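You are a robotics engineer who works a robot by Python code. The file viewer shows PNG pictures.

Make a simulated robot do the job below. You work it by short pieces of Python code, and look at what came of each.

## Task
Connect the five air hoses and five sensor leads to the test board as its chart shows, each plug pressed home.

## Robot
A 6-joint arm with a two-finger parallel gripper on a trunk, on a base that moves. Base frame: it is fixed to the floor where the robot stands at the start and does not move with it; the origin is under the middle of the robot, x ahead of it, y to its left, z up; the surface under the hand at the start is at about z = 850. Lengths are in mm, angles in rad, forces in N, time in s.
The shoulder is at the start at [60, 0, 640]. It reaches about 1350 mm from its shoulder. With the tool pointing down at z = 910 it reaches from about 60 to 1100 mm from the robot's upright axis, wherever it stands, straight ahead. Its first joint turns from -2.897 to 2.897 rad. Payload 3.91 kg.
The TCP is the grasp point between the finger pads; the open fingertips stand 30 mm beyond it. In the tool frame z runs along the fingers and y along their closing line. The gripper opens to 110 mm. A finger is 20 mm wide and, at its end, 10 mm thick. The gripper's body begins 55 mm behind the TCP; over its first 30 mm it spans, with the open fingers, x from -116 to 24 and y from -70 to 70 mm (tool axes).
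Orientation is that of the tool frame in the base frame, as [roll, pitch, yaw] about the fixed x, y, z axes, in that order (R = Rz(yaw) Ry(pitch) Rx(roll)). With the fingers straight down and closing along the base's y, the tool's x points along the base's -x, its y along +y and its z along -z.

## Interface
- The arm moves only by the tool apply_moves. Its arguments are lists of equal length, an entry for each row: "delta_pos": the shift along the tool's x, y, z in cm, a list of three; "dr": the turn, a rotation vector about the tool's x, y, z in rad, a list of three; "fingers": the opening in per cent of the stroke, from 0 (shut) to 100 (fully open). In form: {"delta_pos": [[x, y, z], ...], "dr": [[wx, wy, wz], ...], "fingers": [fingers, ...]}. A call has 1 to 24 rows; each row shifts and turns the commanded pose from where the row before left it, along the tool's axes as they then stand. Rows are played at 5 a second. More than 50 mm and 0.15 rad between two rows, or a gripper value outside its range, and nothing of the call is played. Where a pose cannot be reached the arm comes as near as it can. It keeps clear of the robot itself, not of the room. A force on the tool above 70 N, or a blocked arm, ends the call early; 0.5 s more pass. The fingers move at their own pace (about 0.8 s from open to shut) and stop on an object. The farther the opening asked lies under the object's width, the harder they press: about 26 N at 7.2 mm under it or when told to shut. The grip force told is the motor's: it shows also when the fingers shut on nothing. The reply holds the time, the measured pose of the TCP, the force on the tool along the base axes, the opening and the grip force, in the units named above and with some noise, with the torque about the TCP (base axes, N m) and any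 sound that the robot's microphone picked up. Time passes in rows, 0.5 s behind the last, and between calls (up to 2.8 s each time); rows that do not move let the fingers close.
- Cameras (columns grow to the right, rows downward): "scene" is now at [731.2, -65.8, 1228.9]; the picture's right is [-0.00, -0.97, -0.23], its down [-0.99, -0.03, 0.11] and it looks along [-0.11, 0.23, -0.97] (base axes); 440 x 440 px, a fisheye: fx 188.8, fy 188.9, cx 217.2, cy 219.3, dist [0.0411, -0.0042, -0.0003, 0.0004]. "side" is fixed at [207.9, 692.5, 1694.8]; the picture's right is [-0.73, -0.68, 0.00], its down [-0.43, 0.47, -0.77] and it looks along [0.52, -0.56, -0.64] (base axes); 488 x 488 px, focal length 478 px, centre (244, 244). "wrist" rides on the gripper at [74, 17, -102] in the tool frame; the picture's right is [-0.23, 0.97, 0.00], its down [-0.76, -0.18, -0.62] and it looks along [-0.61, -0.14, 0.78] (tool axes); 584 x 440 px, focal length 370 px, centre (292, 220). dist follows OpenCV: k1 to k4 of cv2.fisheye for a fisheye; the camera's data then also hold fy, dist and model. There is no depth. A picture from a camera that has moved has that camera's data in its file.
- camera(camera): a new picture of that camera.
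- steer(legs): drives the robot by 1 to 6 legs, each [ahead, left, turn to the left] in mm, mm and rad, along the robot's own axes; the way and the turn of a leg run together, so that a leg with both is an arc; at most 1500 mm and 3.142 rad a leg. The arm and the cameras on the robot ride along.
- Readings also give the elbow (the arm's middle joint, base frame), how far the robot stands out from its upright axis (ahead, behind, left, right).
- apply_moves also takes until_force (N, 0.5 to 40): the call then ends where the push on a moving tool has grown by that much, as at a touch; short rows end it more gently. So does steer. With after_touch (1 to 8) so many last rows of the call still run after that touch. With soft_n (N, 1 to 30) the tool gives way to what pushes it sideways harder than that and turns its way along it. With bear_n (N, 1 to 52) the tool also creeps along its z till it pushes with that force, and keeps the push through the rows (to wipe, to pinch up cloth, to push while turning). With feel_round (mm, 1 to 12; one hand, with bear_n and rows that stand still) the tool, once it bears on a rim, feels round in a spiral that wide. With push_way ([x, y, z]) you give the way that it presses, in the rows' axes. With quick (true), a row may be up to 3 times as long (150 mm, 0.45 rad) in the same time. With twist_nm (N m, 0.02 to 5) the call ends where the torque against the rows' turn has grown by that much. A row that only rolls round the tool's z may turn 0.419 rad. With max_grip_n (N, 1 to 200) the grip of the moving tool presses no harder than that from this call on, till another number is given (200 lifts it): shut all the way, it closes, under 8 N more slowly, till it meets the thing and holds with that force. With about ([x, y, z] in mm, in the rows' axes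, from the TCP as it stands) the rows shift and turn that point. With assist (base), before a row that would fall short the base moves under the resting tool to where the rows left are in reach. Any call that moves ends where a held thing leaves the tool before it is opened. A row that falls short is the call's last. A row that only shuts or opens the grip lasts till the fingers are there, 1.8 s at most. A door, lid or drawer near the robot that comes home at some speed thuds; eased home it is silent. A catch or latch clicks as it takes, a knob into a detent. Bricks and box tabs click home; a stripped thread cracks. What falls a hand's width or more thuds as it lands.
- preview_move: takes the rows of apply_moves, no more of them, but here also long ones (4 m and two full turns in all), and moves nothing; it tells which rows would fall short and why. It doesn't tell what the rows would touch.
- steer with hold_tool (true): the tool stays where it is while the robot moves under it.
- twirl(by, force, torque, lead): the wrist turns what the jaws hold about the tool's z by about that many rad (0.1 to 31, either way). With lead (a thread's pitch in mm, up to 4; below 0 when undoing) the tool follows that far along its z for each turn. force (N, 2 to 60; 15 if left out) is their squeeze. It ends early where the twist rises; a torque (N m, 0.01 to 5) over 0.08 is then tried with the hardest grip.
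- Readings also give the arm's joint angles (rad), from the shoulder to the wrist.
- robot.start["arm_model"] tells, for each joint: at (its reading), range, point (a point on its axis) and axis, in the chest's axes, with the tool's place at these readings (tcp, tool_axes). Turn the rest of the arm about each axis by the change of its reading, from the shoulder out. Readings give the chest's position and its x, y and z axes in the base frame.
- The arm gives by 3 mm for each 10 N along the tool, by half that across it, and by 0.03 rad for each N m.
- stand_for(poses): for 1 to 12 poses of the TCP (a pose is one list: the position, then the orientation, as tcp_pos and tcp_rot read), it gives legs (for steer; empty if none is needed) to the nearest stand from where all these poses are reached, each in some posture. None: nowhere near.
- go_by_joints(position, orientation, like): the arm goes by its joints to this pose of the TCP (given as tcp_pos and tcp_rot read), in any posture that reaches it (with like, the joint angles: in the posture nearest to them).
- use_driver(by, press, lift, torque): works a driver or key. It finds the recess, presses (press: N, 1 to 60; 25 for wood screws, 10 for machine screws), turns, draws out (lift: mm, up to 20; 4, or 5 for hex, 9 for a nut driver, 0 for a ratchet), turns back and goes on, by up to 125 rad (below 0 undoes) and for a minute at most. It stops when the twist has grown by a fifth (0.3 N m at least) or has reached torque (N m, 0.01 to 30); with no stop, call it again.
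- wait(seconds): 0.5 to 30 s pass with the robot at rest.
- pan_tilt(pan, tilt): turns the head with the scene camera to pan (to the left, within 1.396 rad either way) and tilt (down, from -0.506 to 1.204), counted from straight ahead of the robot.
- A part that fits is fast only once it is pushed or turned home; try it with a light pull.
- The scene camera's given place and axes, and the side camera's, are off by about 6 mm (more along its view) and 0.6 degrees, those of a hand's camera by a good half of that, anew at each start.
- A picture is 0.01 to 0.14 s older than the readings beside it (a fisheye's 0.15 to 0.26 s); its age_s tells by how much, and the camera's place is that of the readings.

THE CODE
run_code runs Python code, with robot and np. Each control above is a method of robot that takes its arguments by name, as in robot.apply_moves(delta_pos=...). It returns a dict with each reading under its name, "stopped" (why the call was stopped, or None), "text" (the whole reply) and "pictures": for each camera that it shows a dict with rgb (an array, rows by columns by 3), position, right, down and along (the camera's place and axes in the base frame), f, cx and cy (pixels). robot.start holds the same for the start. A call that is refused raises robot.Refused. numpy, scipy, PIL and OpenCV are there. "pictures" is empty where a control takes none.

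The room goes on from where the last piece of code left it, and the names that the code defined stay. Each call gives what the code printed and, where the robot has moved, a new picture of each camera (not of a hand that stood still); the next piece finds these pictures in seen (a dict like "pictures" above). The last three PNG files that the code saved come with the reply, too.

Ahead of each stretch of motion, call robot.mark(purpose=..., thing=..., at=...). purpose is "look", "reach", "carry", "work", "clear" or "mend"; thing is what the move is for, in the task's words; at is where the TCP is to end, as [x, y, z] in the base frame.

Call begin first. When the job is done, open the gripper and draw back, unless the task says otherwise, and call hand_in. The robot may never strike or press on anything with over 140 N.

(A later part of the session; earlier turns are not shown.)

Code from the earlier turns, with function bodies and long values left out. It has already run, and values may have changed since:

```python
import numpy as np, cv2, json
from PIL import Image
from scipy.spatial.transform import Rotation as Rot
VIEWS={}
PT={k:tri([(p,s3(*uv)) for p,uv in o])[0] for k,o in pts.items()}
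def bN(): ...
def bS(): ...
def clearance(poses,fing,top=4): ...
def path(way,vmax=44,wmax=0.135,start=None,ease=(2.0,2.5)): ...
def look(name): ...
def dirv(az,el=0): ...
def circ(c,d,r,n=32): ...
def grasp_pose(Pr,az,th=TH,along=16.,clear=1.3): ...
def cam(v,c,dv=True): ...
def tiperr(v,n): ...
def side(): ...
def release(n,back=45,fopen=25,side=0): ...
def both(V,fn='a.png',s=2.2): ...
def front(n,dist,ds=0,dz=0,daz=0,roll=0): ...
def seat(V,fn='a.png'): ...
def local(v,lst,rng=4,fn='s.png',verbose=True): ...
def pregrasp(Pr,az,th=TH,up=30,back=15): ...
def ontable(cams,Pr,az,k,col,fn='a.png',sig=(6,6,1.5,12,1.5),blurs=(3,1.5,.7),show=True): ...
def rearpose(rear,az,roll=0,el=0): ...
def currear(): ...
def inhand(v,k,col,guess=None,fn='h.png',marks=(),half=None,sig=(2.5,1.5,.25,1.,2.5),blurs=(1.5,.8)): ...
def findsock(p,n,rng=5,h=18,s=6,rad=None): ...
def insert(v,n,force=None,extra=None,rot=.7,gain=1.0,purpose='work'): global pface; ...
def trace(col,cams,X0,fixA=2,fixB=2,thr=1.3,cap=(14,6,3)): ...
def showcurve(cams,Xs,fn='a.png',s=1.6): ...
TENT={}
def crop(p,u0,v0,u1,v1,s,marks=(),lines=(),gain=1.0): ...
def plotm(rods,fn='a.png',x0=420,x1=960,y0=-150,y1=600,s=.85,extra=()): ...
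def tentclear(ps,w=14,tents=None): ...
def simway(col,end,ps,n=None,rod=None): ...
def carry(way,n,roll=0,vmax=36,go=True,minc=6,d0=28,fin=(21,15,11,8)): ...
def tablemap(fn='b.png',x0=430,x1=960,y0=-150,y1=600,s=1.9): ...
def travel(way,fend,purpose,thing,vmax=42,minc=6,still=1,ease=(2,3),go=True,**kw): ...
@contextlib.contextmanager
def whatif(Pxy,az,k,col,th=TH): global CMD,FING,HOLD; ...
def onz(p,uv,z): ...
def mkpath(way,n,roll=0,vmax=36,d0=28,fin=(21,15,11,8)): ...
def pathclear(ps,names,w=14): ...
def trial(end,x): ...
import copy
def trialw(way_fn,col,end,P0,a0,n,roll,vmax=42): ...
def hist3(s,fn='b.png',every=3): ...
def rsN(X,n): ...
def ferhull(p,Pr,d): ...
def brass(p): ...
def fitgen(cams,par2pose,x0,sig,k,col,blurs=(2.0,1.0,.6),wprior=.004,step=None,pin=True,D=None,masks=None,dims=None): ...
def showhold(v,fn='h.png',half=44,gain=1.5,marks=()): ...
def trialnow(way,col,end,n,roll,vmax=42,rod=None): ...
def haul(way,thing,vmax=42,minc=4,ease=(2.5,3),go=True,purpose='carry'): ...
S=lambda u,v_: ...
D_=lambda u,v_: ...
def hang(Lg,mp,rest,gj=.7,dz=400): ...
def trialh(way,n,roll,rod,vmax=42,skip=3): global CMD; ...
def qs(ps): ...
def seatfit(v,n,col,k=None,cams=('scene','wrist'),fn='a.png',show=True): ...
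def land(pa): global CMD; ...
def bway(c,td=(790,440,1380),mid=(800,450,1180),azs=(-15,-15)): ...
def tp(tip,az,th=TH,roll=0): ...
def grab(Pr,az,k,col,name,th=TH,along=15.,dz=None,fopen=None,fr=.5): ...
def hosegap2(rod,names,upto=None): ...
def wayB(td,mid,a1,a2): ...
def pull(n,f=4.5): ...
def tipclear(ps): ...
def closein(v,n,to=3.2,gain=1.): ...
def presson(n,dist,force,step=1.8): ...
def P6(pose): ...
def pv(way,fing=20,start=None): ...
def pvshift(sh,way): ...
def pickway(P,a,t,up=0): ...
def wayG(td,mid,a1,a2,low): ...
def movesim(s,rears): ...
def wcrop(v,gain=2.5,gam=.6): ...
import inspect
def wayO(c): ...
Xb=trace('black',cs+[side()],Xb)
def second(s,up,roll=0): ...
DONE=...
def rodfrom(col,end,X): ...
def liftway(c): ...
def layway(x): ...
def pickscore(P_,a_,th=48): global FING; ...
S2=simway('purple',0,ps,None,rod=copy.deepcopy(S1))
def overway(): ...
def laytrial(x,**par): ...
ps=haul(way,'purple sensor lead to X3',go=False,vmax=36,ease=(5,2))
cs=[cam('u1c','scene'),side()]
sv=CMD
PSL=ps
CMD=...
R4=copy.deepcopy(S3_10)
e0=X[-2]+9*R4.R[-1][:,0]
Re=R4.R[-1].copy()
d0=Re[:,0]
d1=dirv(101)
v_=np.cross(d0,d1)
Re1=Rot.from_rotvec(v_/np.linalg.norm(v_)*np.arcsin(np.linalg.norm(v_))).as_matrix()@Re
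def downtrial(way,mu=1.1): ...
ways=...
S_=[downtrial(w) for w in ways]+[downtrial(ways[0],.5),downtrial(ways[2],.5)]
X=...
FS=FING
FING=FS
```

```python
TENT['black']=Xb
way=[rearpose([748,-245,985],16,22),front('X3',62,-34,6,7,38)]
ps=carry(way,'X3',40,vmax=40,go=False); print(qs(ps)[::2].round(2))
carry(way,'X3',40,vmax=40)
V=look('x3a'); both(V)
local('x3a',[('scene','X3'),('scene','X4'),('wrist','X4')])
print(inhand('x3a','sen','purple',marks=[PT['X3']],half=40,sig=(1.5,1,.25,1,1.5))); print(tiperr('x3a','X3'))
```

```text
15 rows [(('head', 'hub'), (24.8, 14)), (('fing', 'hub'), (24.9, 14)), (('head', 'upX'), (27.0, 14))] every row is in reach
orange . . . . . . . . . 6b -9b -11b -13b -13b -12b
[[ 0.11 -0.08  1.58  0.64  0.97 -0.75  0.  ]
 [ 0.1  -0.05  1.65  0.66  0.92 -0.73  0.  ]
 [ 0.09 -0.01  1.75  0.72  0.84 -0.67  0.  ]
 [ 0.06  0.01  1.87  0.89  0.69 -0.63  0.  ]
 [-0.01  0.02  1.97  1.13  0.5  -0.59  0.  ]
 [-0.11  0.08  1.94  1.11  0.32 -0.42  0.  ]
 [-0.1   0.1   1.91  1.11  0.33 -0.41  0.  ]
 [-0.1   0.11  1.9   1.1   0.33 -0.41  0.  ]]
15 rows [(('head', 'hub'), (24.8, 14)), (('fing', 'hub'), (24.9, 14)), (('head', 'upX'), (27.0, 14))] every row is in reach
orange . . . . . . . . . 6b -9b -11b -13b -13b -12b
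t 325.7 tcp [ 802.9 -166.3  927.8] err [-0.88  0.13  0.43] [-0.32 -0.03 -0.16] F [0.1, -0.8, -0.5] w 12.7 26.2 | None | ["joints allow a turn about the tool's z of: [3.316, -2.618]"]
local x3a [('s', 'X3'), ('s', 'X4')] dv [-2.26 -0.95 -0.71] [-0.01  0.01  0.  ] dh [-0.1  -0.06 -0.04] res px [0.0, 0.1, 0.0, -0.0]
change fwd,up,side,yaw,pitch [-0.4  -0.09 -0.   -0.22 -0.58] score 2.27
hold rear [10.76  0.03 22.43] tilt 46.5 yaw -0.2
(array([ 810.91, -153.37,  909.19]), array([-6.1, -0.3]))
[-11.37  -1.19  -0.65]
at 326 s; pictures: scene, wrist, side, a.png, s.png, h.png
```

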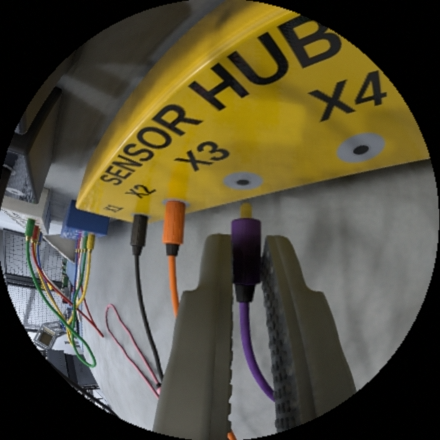

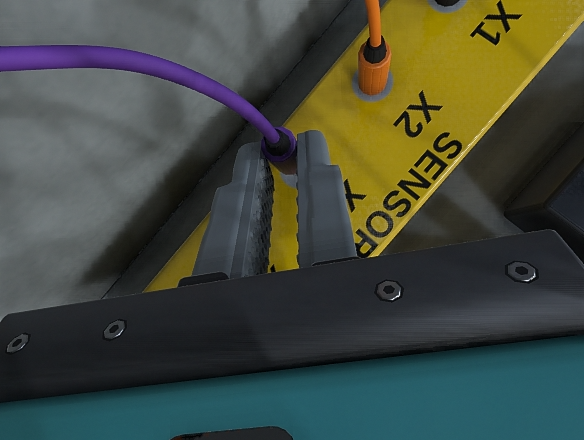

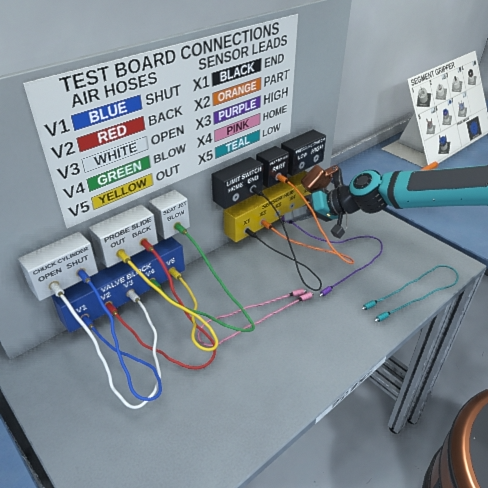

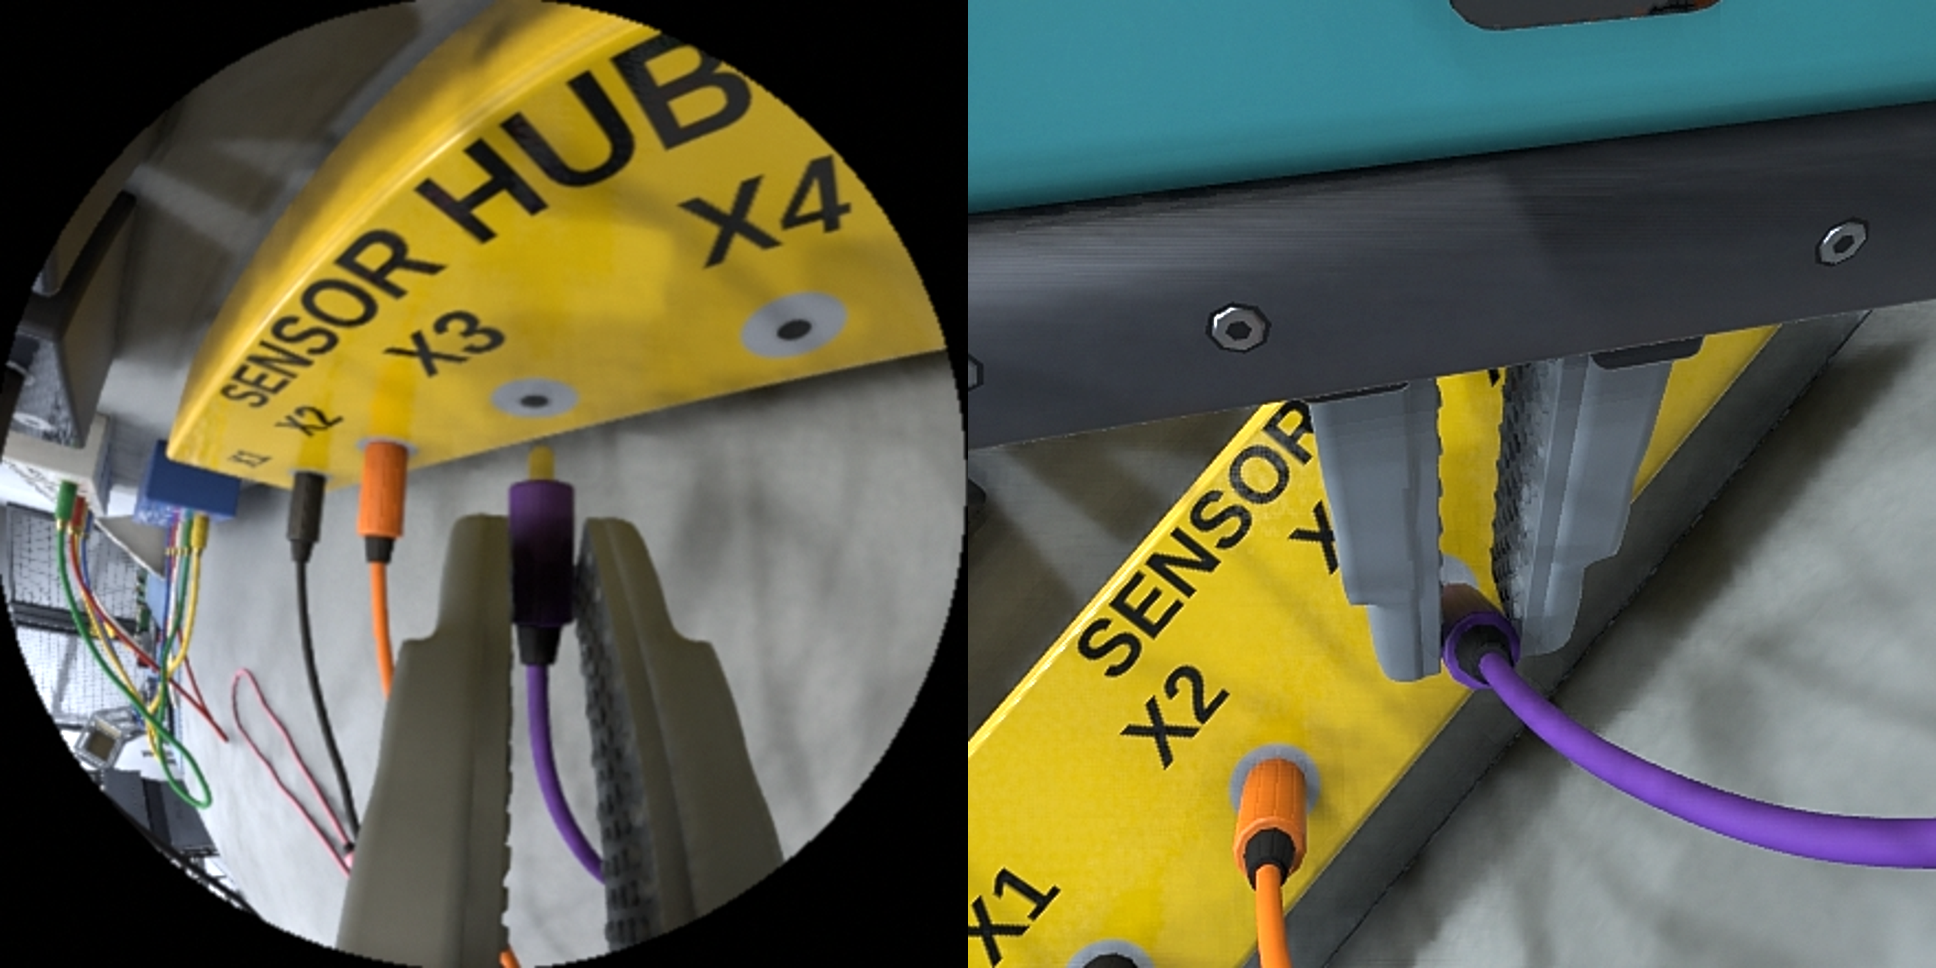

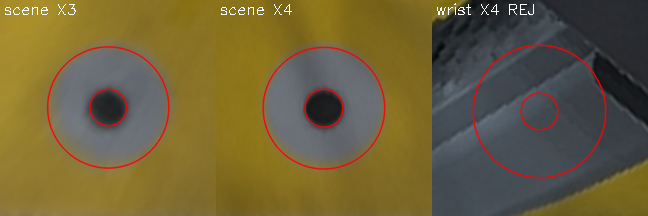

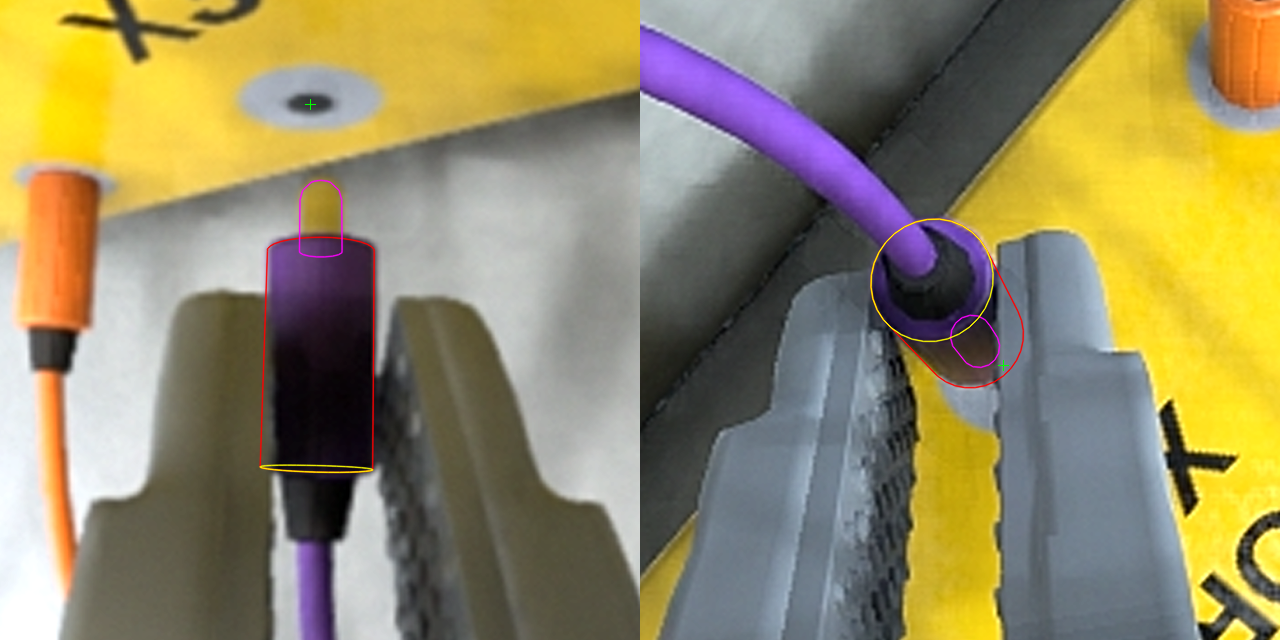

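```python
def rings(v,ns,fn='a.png',box=(230,40,430,210),s=6):
    w=cam(v,'wrist'); c_=lambda X:np.r_[X,X[:1]]
    Image.fromarray(crop(w,*box,s,gain=1.4,lines=[c_(circ(PT[n],bN(),RING)) for n in ns])).save(fn)
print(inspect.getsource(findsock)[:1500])
RING=10.; rings('x3a',['X2','X3'])
```

```text
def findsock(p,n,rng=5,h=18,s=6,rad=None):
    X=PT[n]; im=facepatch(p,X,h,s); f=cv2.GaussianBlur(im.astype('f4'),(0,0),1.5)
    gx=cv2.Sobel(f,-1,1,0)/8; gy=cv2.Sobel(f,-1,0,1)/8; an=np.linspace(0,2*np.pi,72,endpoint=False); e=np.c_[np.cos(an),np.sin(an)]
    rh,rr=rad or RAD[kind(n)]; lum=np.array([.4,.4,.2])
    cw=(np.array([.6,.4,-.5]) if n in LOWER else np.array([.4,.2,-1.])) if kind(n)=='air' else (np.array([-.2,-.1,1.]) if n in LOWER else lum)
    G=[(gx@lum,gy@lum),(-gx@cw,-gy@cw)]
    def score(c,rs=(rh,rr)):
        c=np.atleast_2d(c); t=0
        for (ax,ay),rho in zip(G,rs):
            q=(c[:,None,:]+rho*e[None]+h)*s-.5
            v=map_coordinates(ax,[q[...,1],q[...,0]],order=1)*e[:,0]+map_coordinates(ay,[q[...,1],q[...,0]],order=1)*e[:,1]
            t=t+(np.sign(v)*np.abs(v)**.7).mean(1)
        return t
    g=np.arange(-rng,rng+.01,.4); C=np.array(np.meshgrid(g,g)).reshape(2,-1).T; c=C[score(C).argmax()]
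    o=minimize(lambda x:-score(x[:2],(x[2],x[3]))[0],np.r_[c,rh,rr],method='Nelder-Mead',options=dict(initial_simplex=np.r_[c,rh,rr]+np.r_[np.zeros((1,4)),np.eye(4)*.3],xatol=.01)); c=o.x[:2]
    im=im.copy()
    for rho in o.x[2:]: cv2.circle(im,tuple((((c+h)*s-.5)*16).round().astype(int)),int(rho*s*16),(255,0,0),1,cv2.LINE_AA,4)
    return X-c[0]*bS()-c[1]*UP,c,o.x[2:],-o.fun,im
at 326 s; pictures: a.png
```

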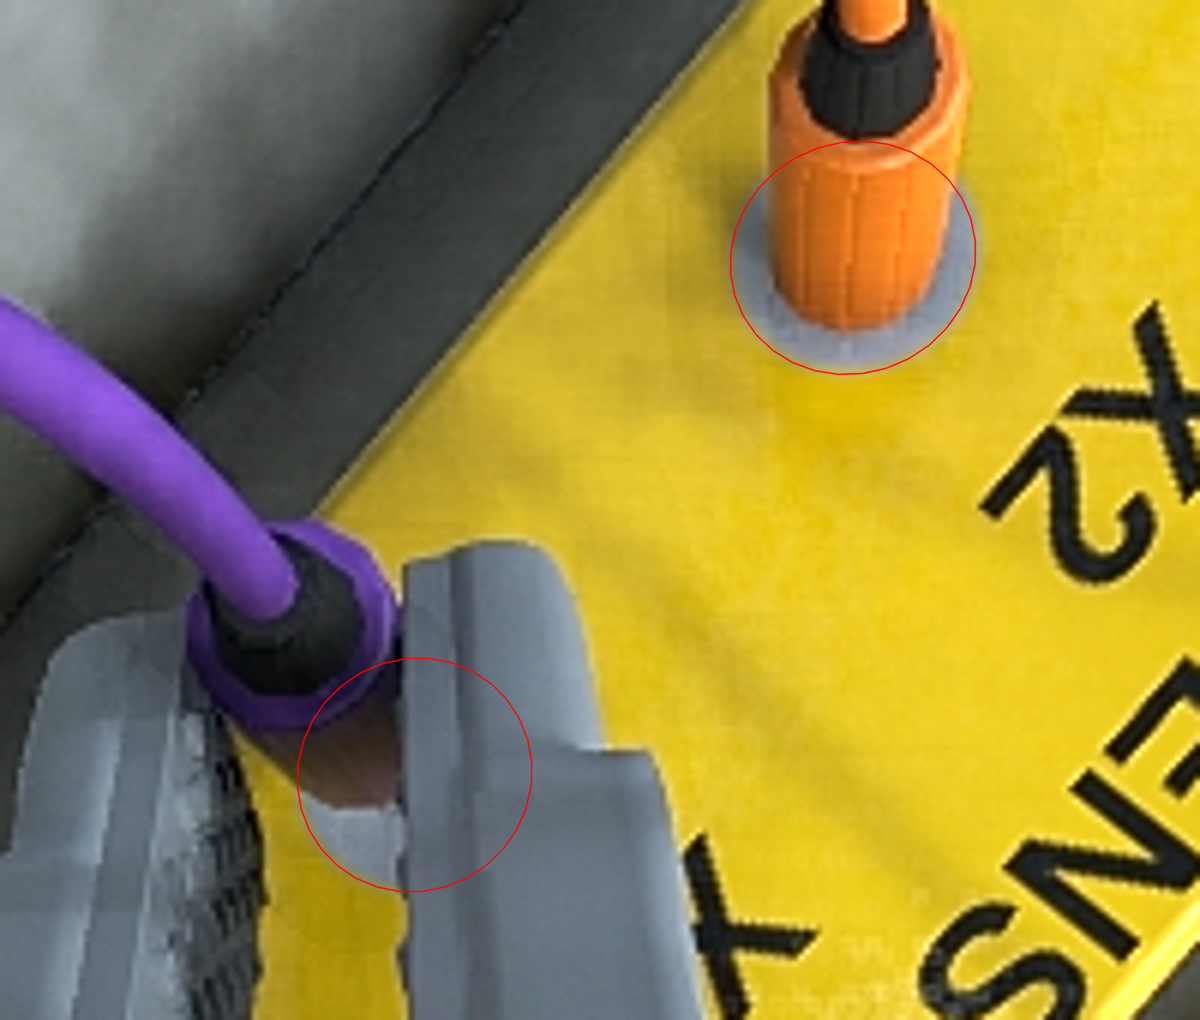

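```python
r,dep=insert('x3a','X3',gain=.85)
if 'snap' in r['text']: pull('X3')
V=look('x3b'); seat(V); tablemap('b.png',380,960,-450,420,1.5)
```

```text
err [-11.37  -1.01  -0.55] turn [-0.03 -0.24 -0.18] 10 rows
t 328.2 tcp [ 823.3 -169.5  928.5] err [-6.31 -1.4   0.34] [0.03 0.24 0.18] F [-2.9, 0.6, 1.8] w 12.7 26.4 | stopped in row 10: the force on the tool changed by as much as was asked; the commanded pose now lies on the row's line, as far along as the tool got | ["joints allow a turn about the tool's z of: [3.316, -2.618]", 'heard: snap', "stopped in row 10: the force on the tool changed by as much as was asked; the commanded pose now lies on the row's line, as far along as the tool got"]
depth [ 9.38 -2.09  0.34] of 9.5
t 329.7 tcp [ 823.1 -169.2  928.4] err [ 6.16 -0.41 -0.1 ] [ 0.04 -0.18 -0.36] F [0.9, -1.6, -1.9] w 12.7 25.6 | stopped in row 5: the force on the tool changed by as much as was asked; the commanded pose now lies on the row's line, as far along as the tool got | ["joints allow a turn about the tool's z of: [3.316, -2.618]", "stopped in row 5: the force on the tool changed by as much as was asked; the commanded pose now lies on the row's line, as far along as the tool got"]
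pull: moved [-0.23  0.28 -0.1 ] force along n -2.9 -> 1.1
at 330 s; pictures: scene, wrist, side, a.png, b.png
```

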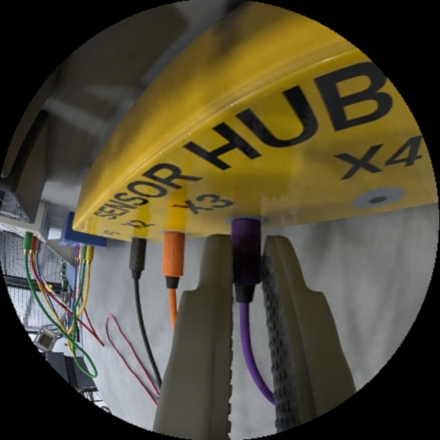

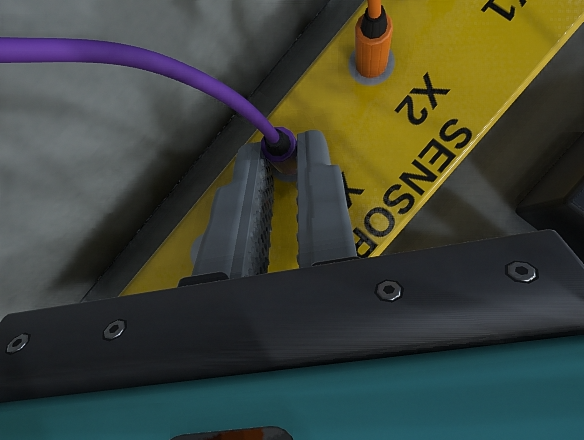

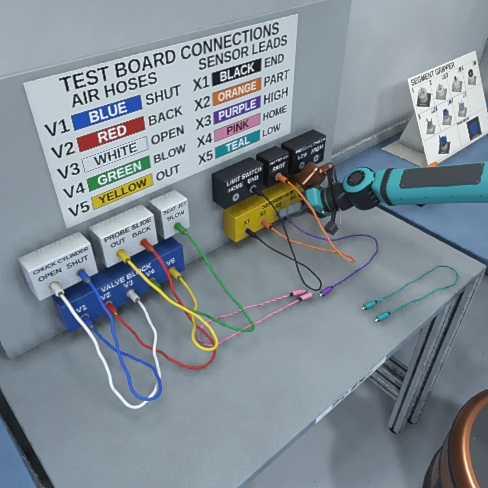

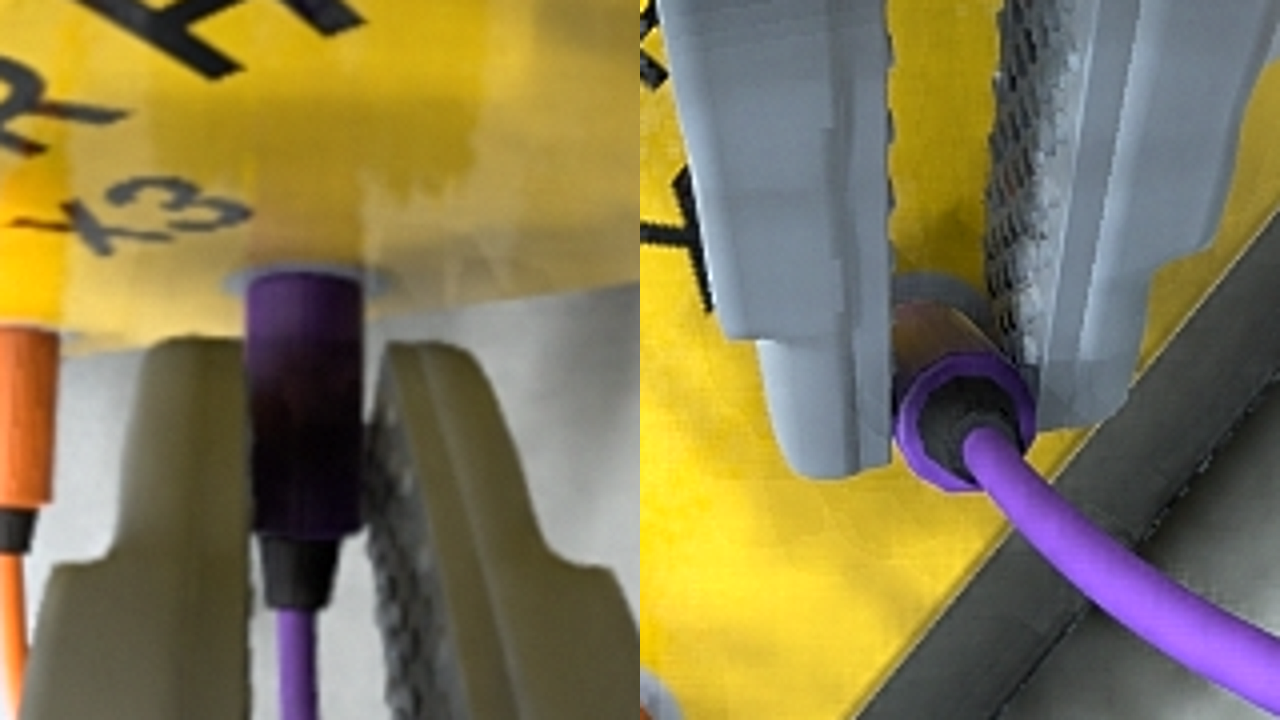

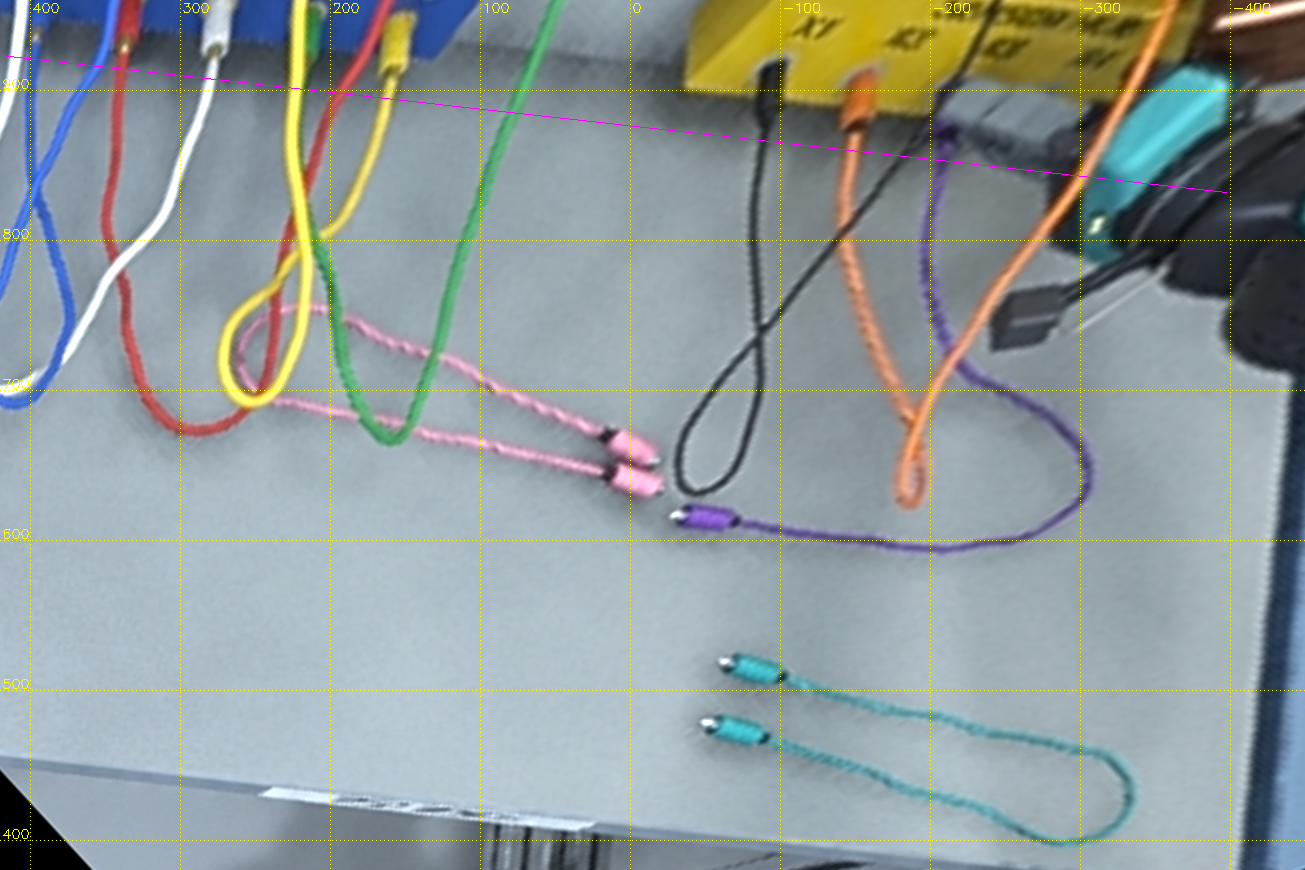

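```python
if 'X3' not in DONE: DONE.append('X3')
FS=FING; FING=22
for th in (26,29,32,36):
    print(th,end=' '); tentclear([pregrasp((615,-62),84,th,90,0),pregrasp((615,-62),84,th,60,0),pregrasp((615,-62),84,th,28,5),grasp_pose(np.array([615,-62,857.]),84,th,14.)],24,tents={k:TENT[k] for k in ('orange','black')}); print()
FING=FS
for th in (26,29,32):
    with whatif((615,-62),84,'sen','purple',th): print(th,clearance([front('HIGH',-9.5)],12,3))
sv=(CMD,FING); pS,RS=CMD; w0=(pS-45*RS[:,2]-6*bN()-12*bS(),RS); FING=24
tentclear([(pS+(w0[0]-pS)*a,RS) for a in (0,.15,.55,1.)],27); CMD=w0
pre=pregrasp((612,-62),84,29,up=30,back=4)
for way in ([tp((720,-215,975),15,42,22),tp((610,-170,985),55,32,4),tp((596,-62,950),82,29),pre],):
    ps=path(way,vmax=42,ease=(2,3)); print(len(ps),clearance(ps,24,3)); tentclear(ps,27); print(qs([(pS,RS)]+ps)[::3].round(2))
CMD,FING=sv
```

```text
26 orange . 23b -2b -10b
black 30f 14f -1f 2h

29 orange . 20b -5b -15b
black 31f 14f -1f 8h

32 orange . 17b -6b -20b
black 31f 15f -2f 10f

36 orange 38b 13b -7b -22b
black 32f 16f -1f 11f

26 [(('fing', 'upX'), (3.0, 0)), (('head', 'board'), (13.1, 0)), (('head', 'upX'), (32.3, 0))]
29 [(('fing', 'upX'), (3.3, 0)), (('head', 'board'), (21.5, 0)), (('head', 'upX'), (34.8, 0))]
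32 [(('fing', 'upX'), (3.5, 0)), (('head', 'board'), (28.4, 0)), (('head', 'upX'), (36.6, 0))]
orange -10b -8b 0b 23b
17 [(('fing', 'table'), (31.3, 16)), (('fing', 'X3'), (43.9, 0)), (('head', 'upX'), (50.3, 0))]
black . . . . . . . . . . . . . . 27f 8f -1f
orange 37b . . . . . . . . . . . 36f 34f 34f 8b -4b
[[-0.1   0.13  1.86  1.08  0.33 -0.38  0.  ]
 [ 0.01 -0.02  1.89  0.79  0.64 -0.42  0.  ]
 [ 0.03 -0.08  1.88  0.67  0.88 -0.67  0.  ]
 [-0.01 -0.12  1.88  0.56  1.05 -0.91  0.  ]
 [-0.1  -0.09  1.84  0.51  1.18 -1.17  0.  ]
 [-0.24 -0.01  1.85  0.52  1.16 -1.39  0.  ]]
at 330 s; pictures: none, as the robot has not moved
```

```python
release('X3',fopen=23,side=-12)
pre=pregrasp((610,-62),84,30,up=24,back=12)
travel([tp((720,-215,975),15,42,22),tp((610,-170,980),55,32,4),tp((596,-70,940),82,30),pre],23,'reach','purple sensor lead plug',still=2)
V=look('u2pre'); both(V); cs=[cam('u2pre','scene'),cam('u2pre','wrist')]; Pr,az=ontable(cs,(615,-62),84,'sen','purple','b.png')
```

```text
t 331.5 tcp [ 780.3 -195.7  949.9] err [-0.93  0.9  -2.35] [ 0.07  0.01 -0.08] F [0.1, 0.3, -1.3] w 25.7 0.1 | None | ["joints allow a turn about the tool's z of: [3.316, -2.618]"]
17 rows [(('fing', 'table'), (25.3, 16)), (('fing', 'X3'), (43.9, 0)), (('head', 'upX'), (50.2, 0))] every row is in reach
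black . . . . . . . . . . . . . . 31f 11f 8f
orange 37b . . . . . . . . . . . 34f 22f 23f 7b -3b
t 335.5 tcp [605.6 -71.7 908.6] err [-3.25  1.24  2.32] [0.1  0.22 0.39] F [0.4, 0.6, 0.4] w 25.7 0.1 | None | ['mean force: [0.3, 0.05, 0.04]', "joints allow a turn about the tool's z of: [4.363, -1.396]"]
purple rear [614.19 -62.07 857.37] mid z 857.27 az,el [83.5 -0.4] score 3.43
at 336 s; pictures: scene, wrist, side, a.png, b.png
```

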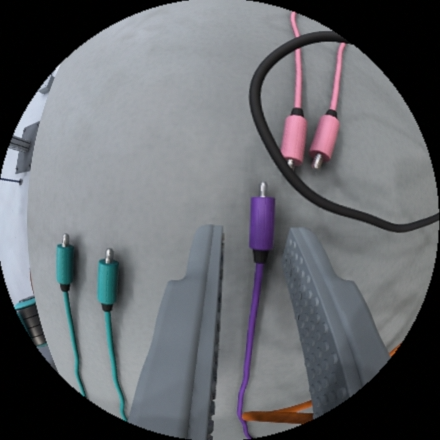

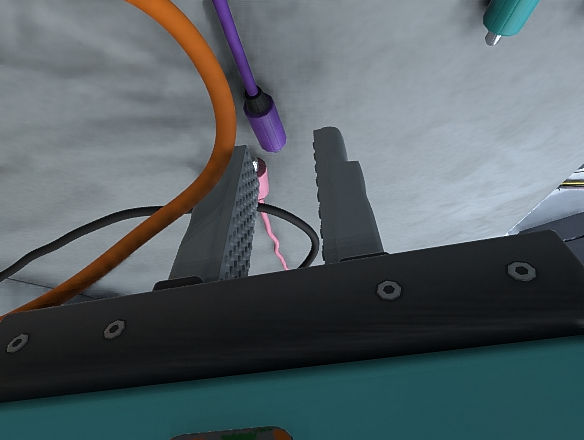

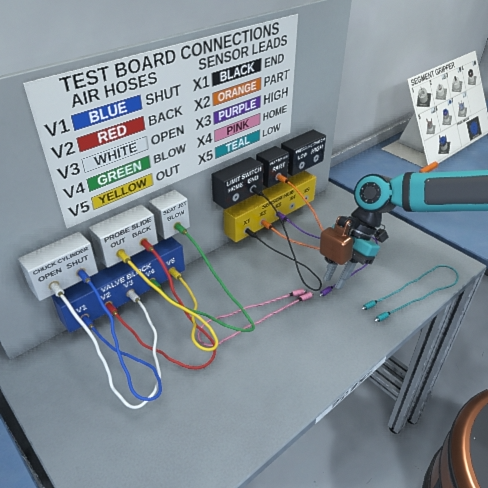

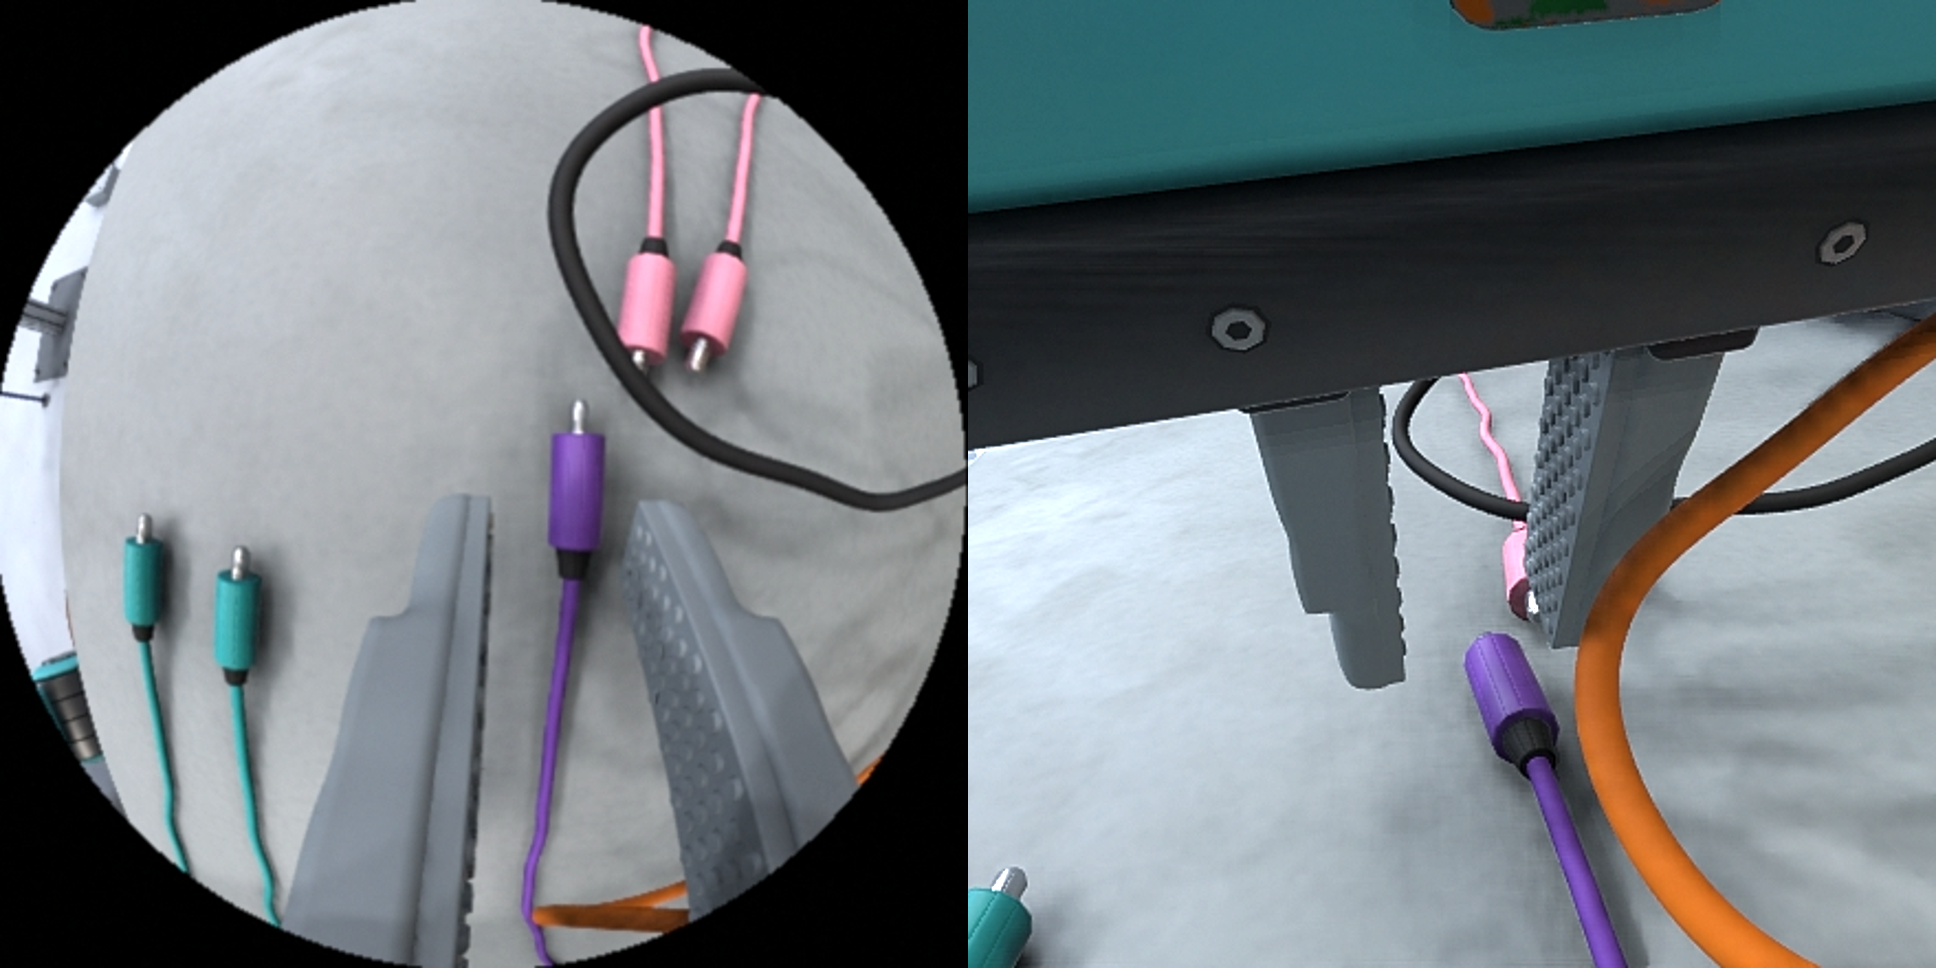

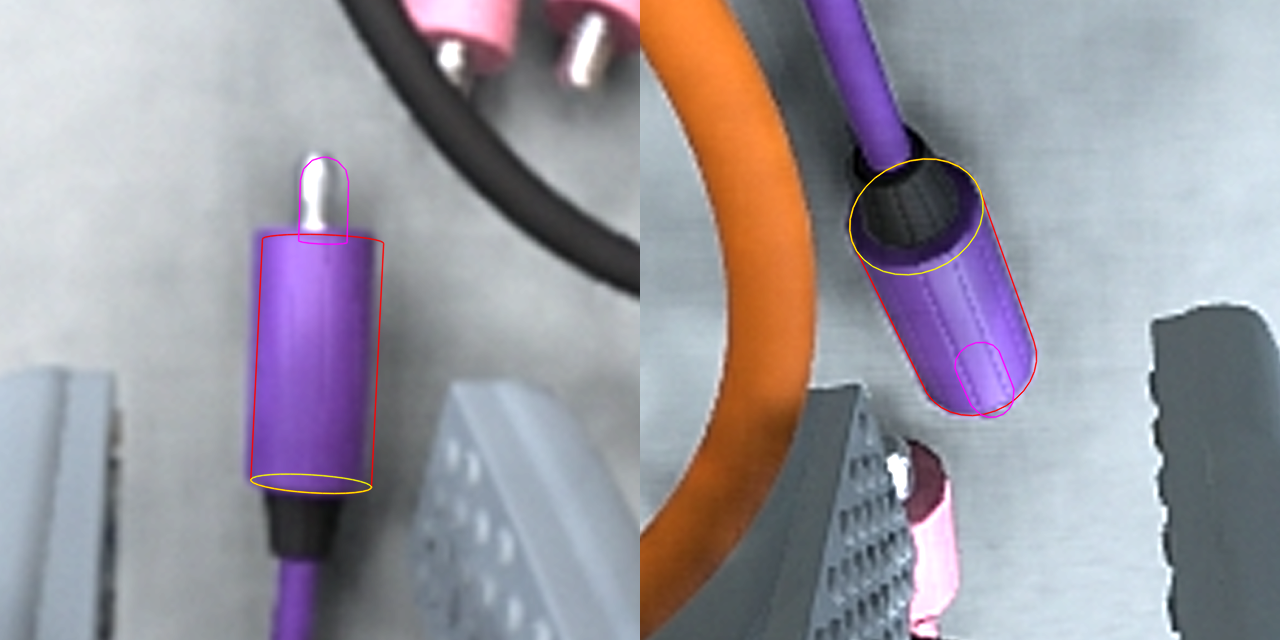

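```python
PK1=ontable(cs[:1]+[side()],(669,12),-116,'sen','pink',show=False,sig=(6,6,.3,12,.5)); PK2=ontable(cs[:1]+[side()],(644,12),-102,'sen','pink',show=False,sig=(6,6,.3,12,.5))
TEAL=[ontable(cs[:1],(509,-92),74,'sen','teal',show=False,sig=(6,6,.3,12,.5)),ontable(cs[:1],(468,-81),74,'sen','teal',show=False,sig=(6,6,.3,12,.5))]
r=grab(Pr,az,'sen','purple','u2held',th=30,along=13.,dz=0,fr=.9)
c=currear()
way=[rearpose(c+[-14,-6,8],82),rearpose([562,-100,895],70),rearpose([575,-200,960],42),rearpose([680,-275,1015],8),front('HIGH',70,0,-3,2)]
ps=carry(way,'HIGH',0,go=False,minc=4)
```

```text
pink rear [667.14  13.54 858.1 ] mid z 858.08 az,el [-118.52   -0.12] score 4.16
pink rear [642.55  12.26 858.17] mid z 858.13 az,el [-105.55   -0.15] score 3.96
teal rear [509.91 -95.02 856.82] mid z 856.83 az,el [76.8   0.04] score 1.79
teal rear [469.28 -83.17 857.14] mid z 857.05 az,el [73.77 -0.36] score 1.83
[(('fing', 'table'), (1.3, 3)), (('wcam', 'table'), (67.1, 3)), (('body', 'table'), (67.9, 3)), (('head', 'table'), (97.9, 3)), (('body', 'X3'), (143.9, 2))]
black 7f 7f 9f 10f
orange -6b -13b -16b -18b
t 337.8 tcp [614.5 -65.4 880.8] err [ 0.54 -1.35 -1.48] [ 0.08 -0.04 -0.06] F [-2.2, 0.3, 5.0] w 12.2 25.2 | None | ['mean force: [-2.52, 0.3, 4.29]', "joints allow a turn about the tool's z of: [4.363, -1.396]"]
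change fwd,up,side,yaw,pitch [ 1.04  1.44  0.23  0.09 -0.09] score 2.08
hold rear [ 9.58  0.21 22.68] tilt 30.1 yaw 0.1
(array([614.65, -62.32, 856.38]), array([83.5, -0. ]))
19 rows [(('fing', 'table'), (6.2, 0)), (('fing', 'upX'), (23.9, 18)), (('head', 'upX'), (34.1, 18))] every row is in reach
black 20h 34f . . . . . . . . . . . . . . . . .
orange -13b 12b 26f 16f 17p 34p . . . . . . . . . . . . .
at 338 s; pictures: scene, wrist, side, h.png
```

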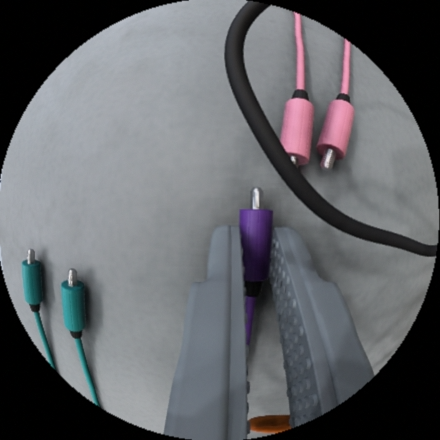

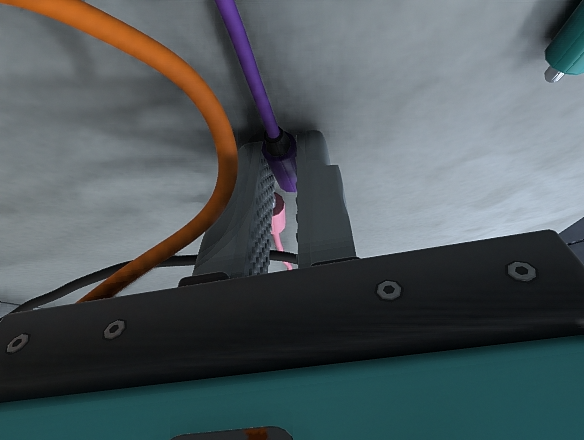

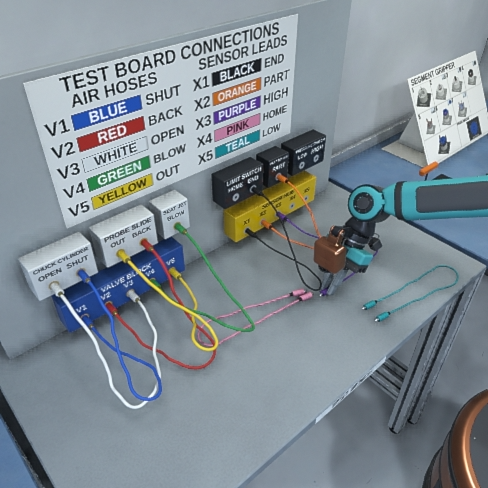

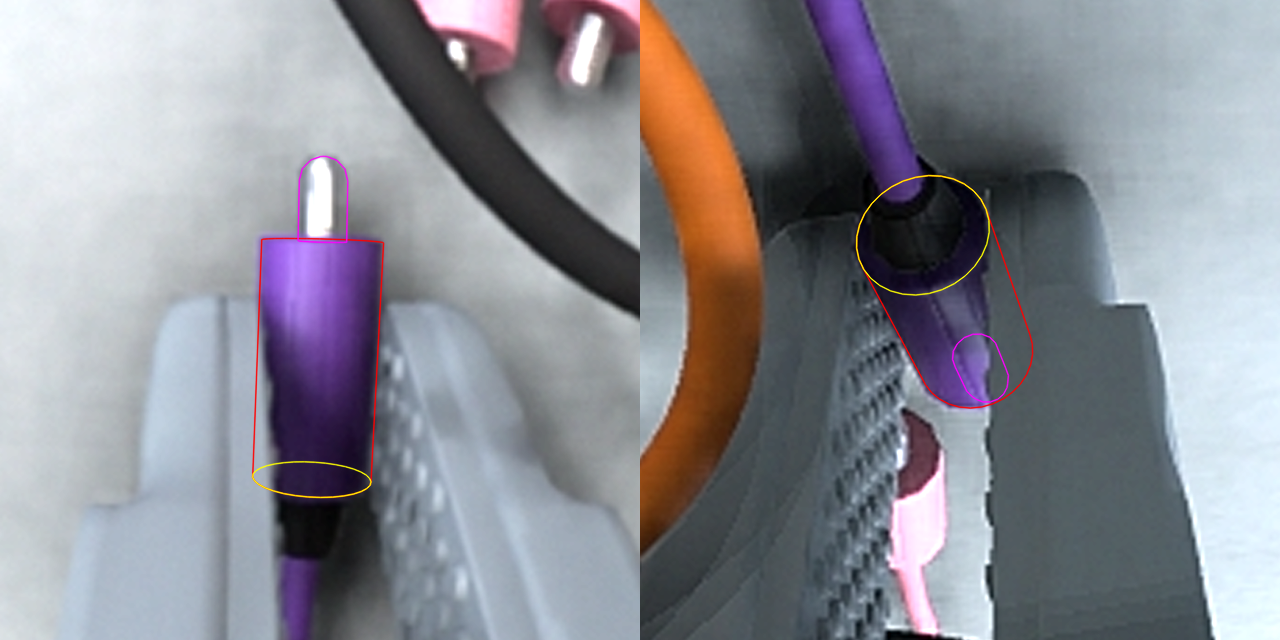

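```python
way=[rearpose(c+[-14,-5,9],82),rearpose([566,-100,893],70),rearpose([578,-200,960],42),rearpose([680,-275,1015],8),front('HIGH',70,0,-3,2)]
carry(way,'HIGH',0,minc=4)
V=look('ha'); both(V)
local('ha',[('scene','HIGH'),('scene','LOW'),('wrist','LOW')])
print(inhand('ha','sen','purple',marks=[PT['HIGH']],half=40,sig=(1.5,1,.25,1,1.5))); print(tiperr('ha','HIGH'))
```

```text
19 rows [(('fing', 'table'), (6.9, 0)), (('fing', 'upX'), (23.9, 18)), (('head', 'upX'), (34.1, 18))] every row is in reach
black 19f 33f . . . . . . . . . . . . . . . . .
orange -13b 12b 23f 11f 13p 34p . . . . . . . . . . . . .
t 342.0 tcp [ 796.5 -288.2 1052.8] err [ 0.42  1.26 -1.16] [ 0.06 -0.17 -0.15] F [-0.4, -0.2, 0.9] w 12.2 26.2 | None | ["joints allow a turn about the tool's z of: [2.793, -3.142]"]
local ha [('w', 'LOW')] dv [-0.3  -0.73 -0.85] [-0.01  0.   -0.  ] dh [0. 0. 0.] res px [-0.0, -0.0]
change fwd,up,side,yaw,pitch [-0.11 -0.13  0.04  0.65  1.  ] score 2.62
hold rear [ 9.81 -0.05 22.86] tilt 29.1 yaw 0.7
(array([ 799.22, -289.3 , 1027.26]), array([-5.9,  1.2]))
[-7.98  0.57 -1.53]
at 342 s; pictures: scene, wrist, side, a.png, s.png, h.png
```

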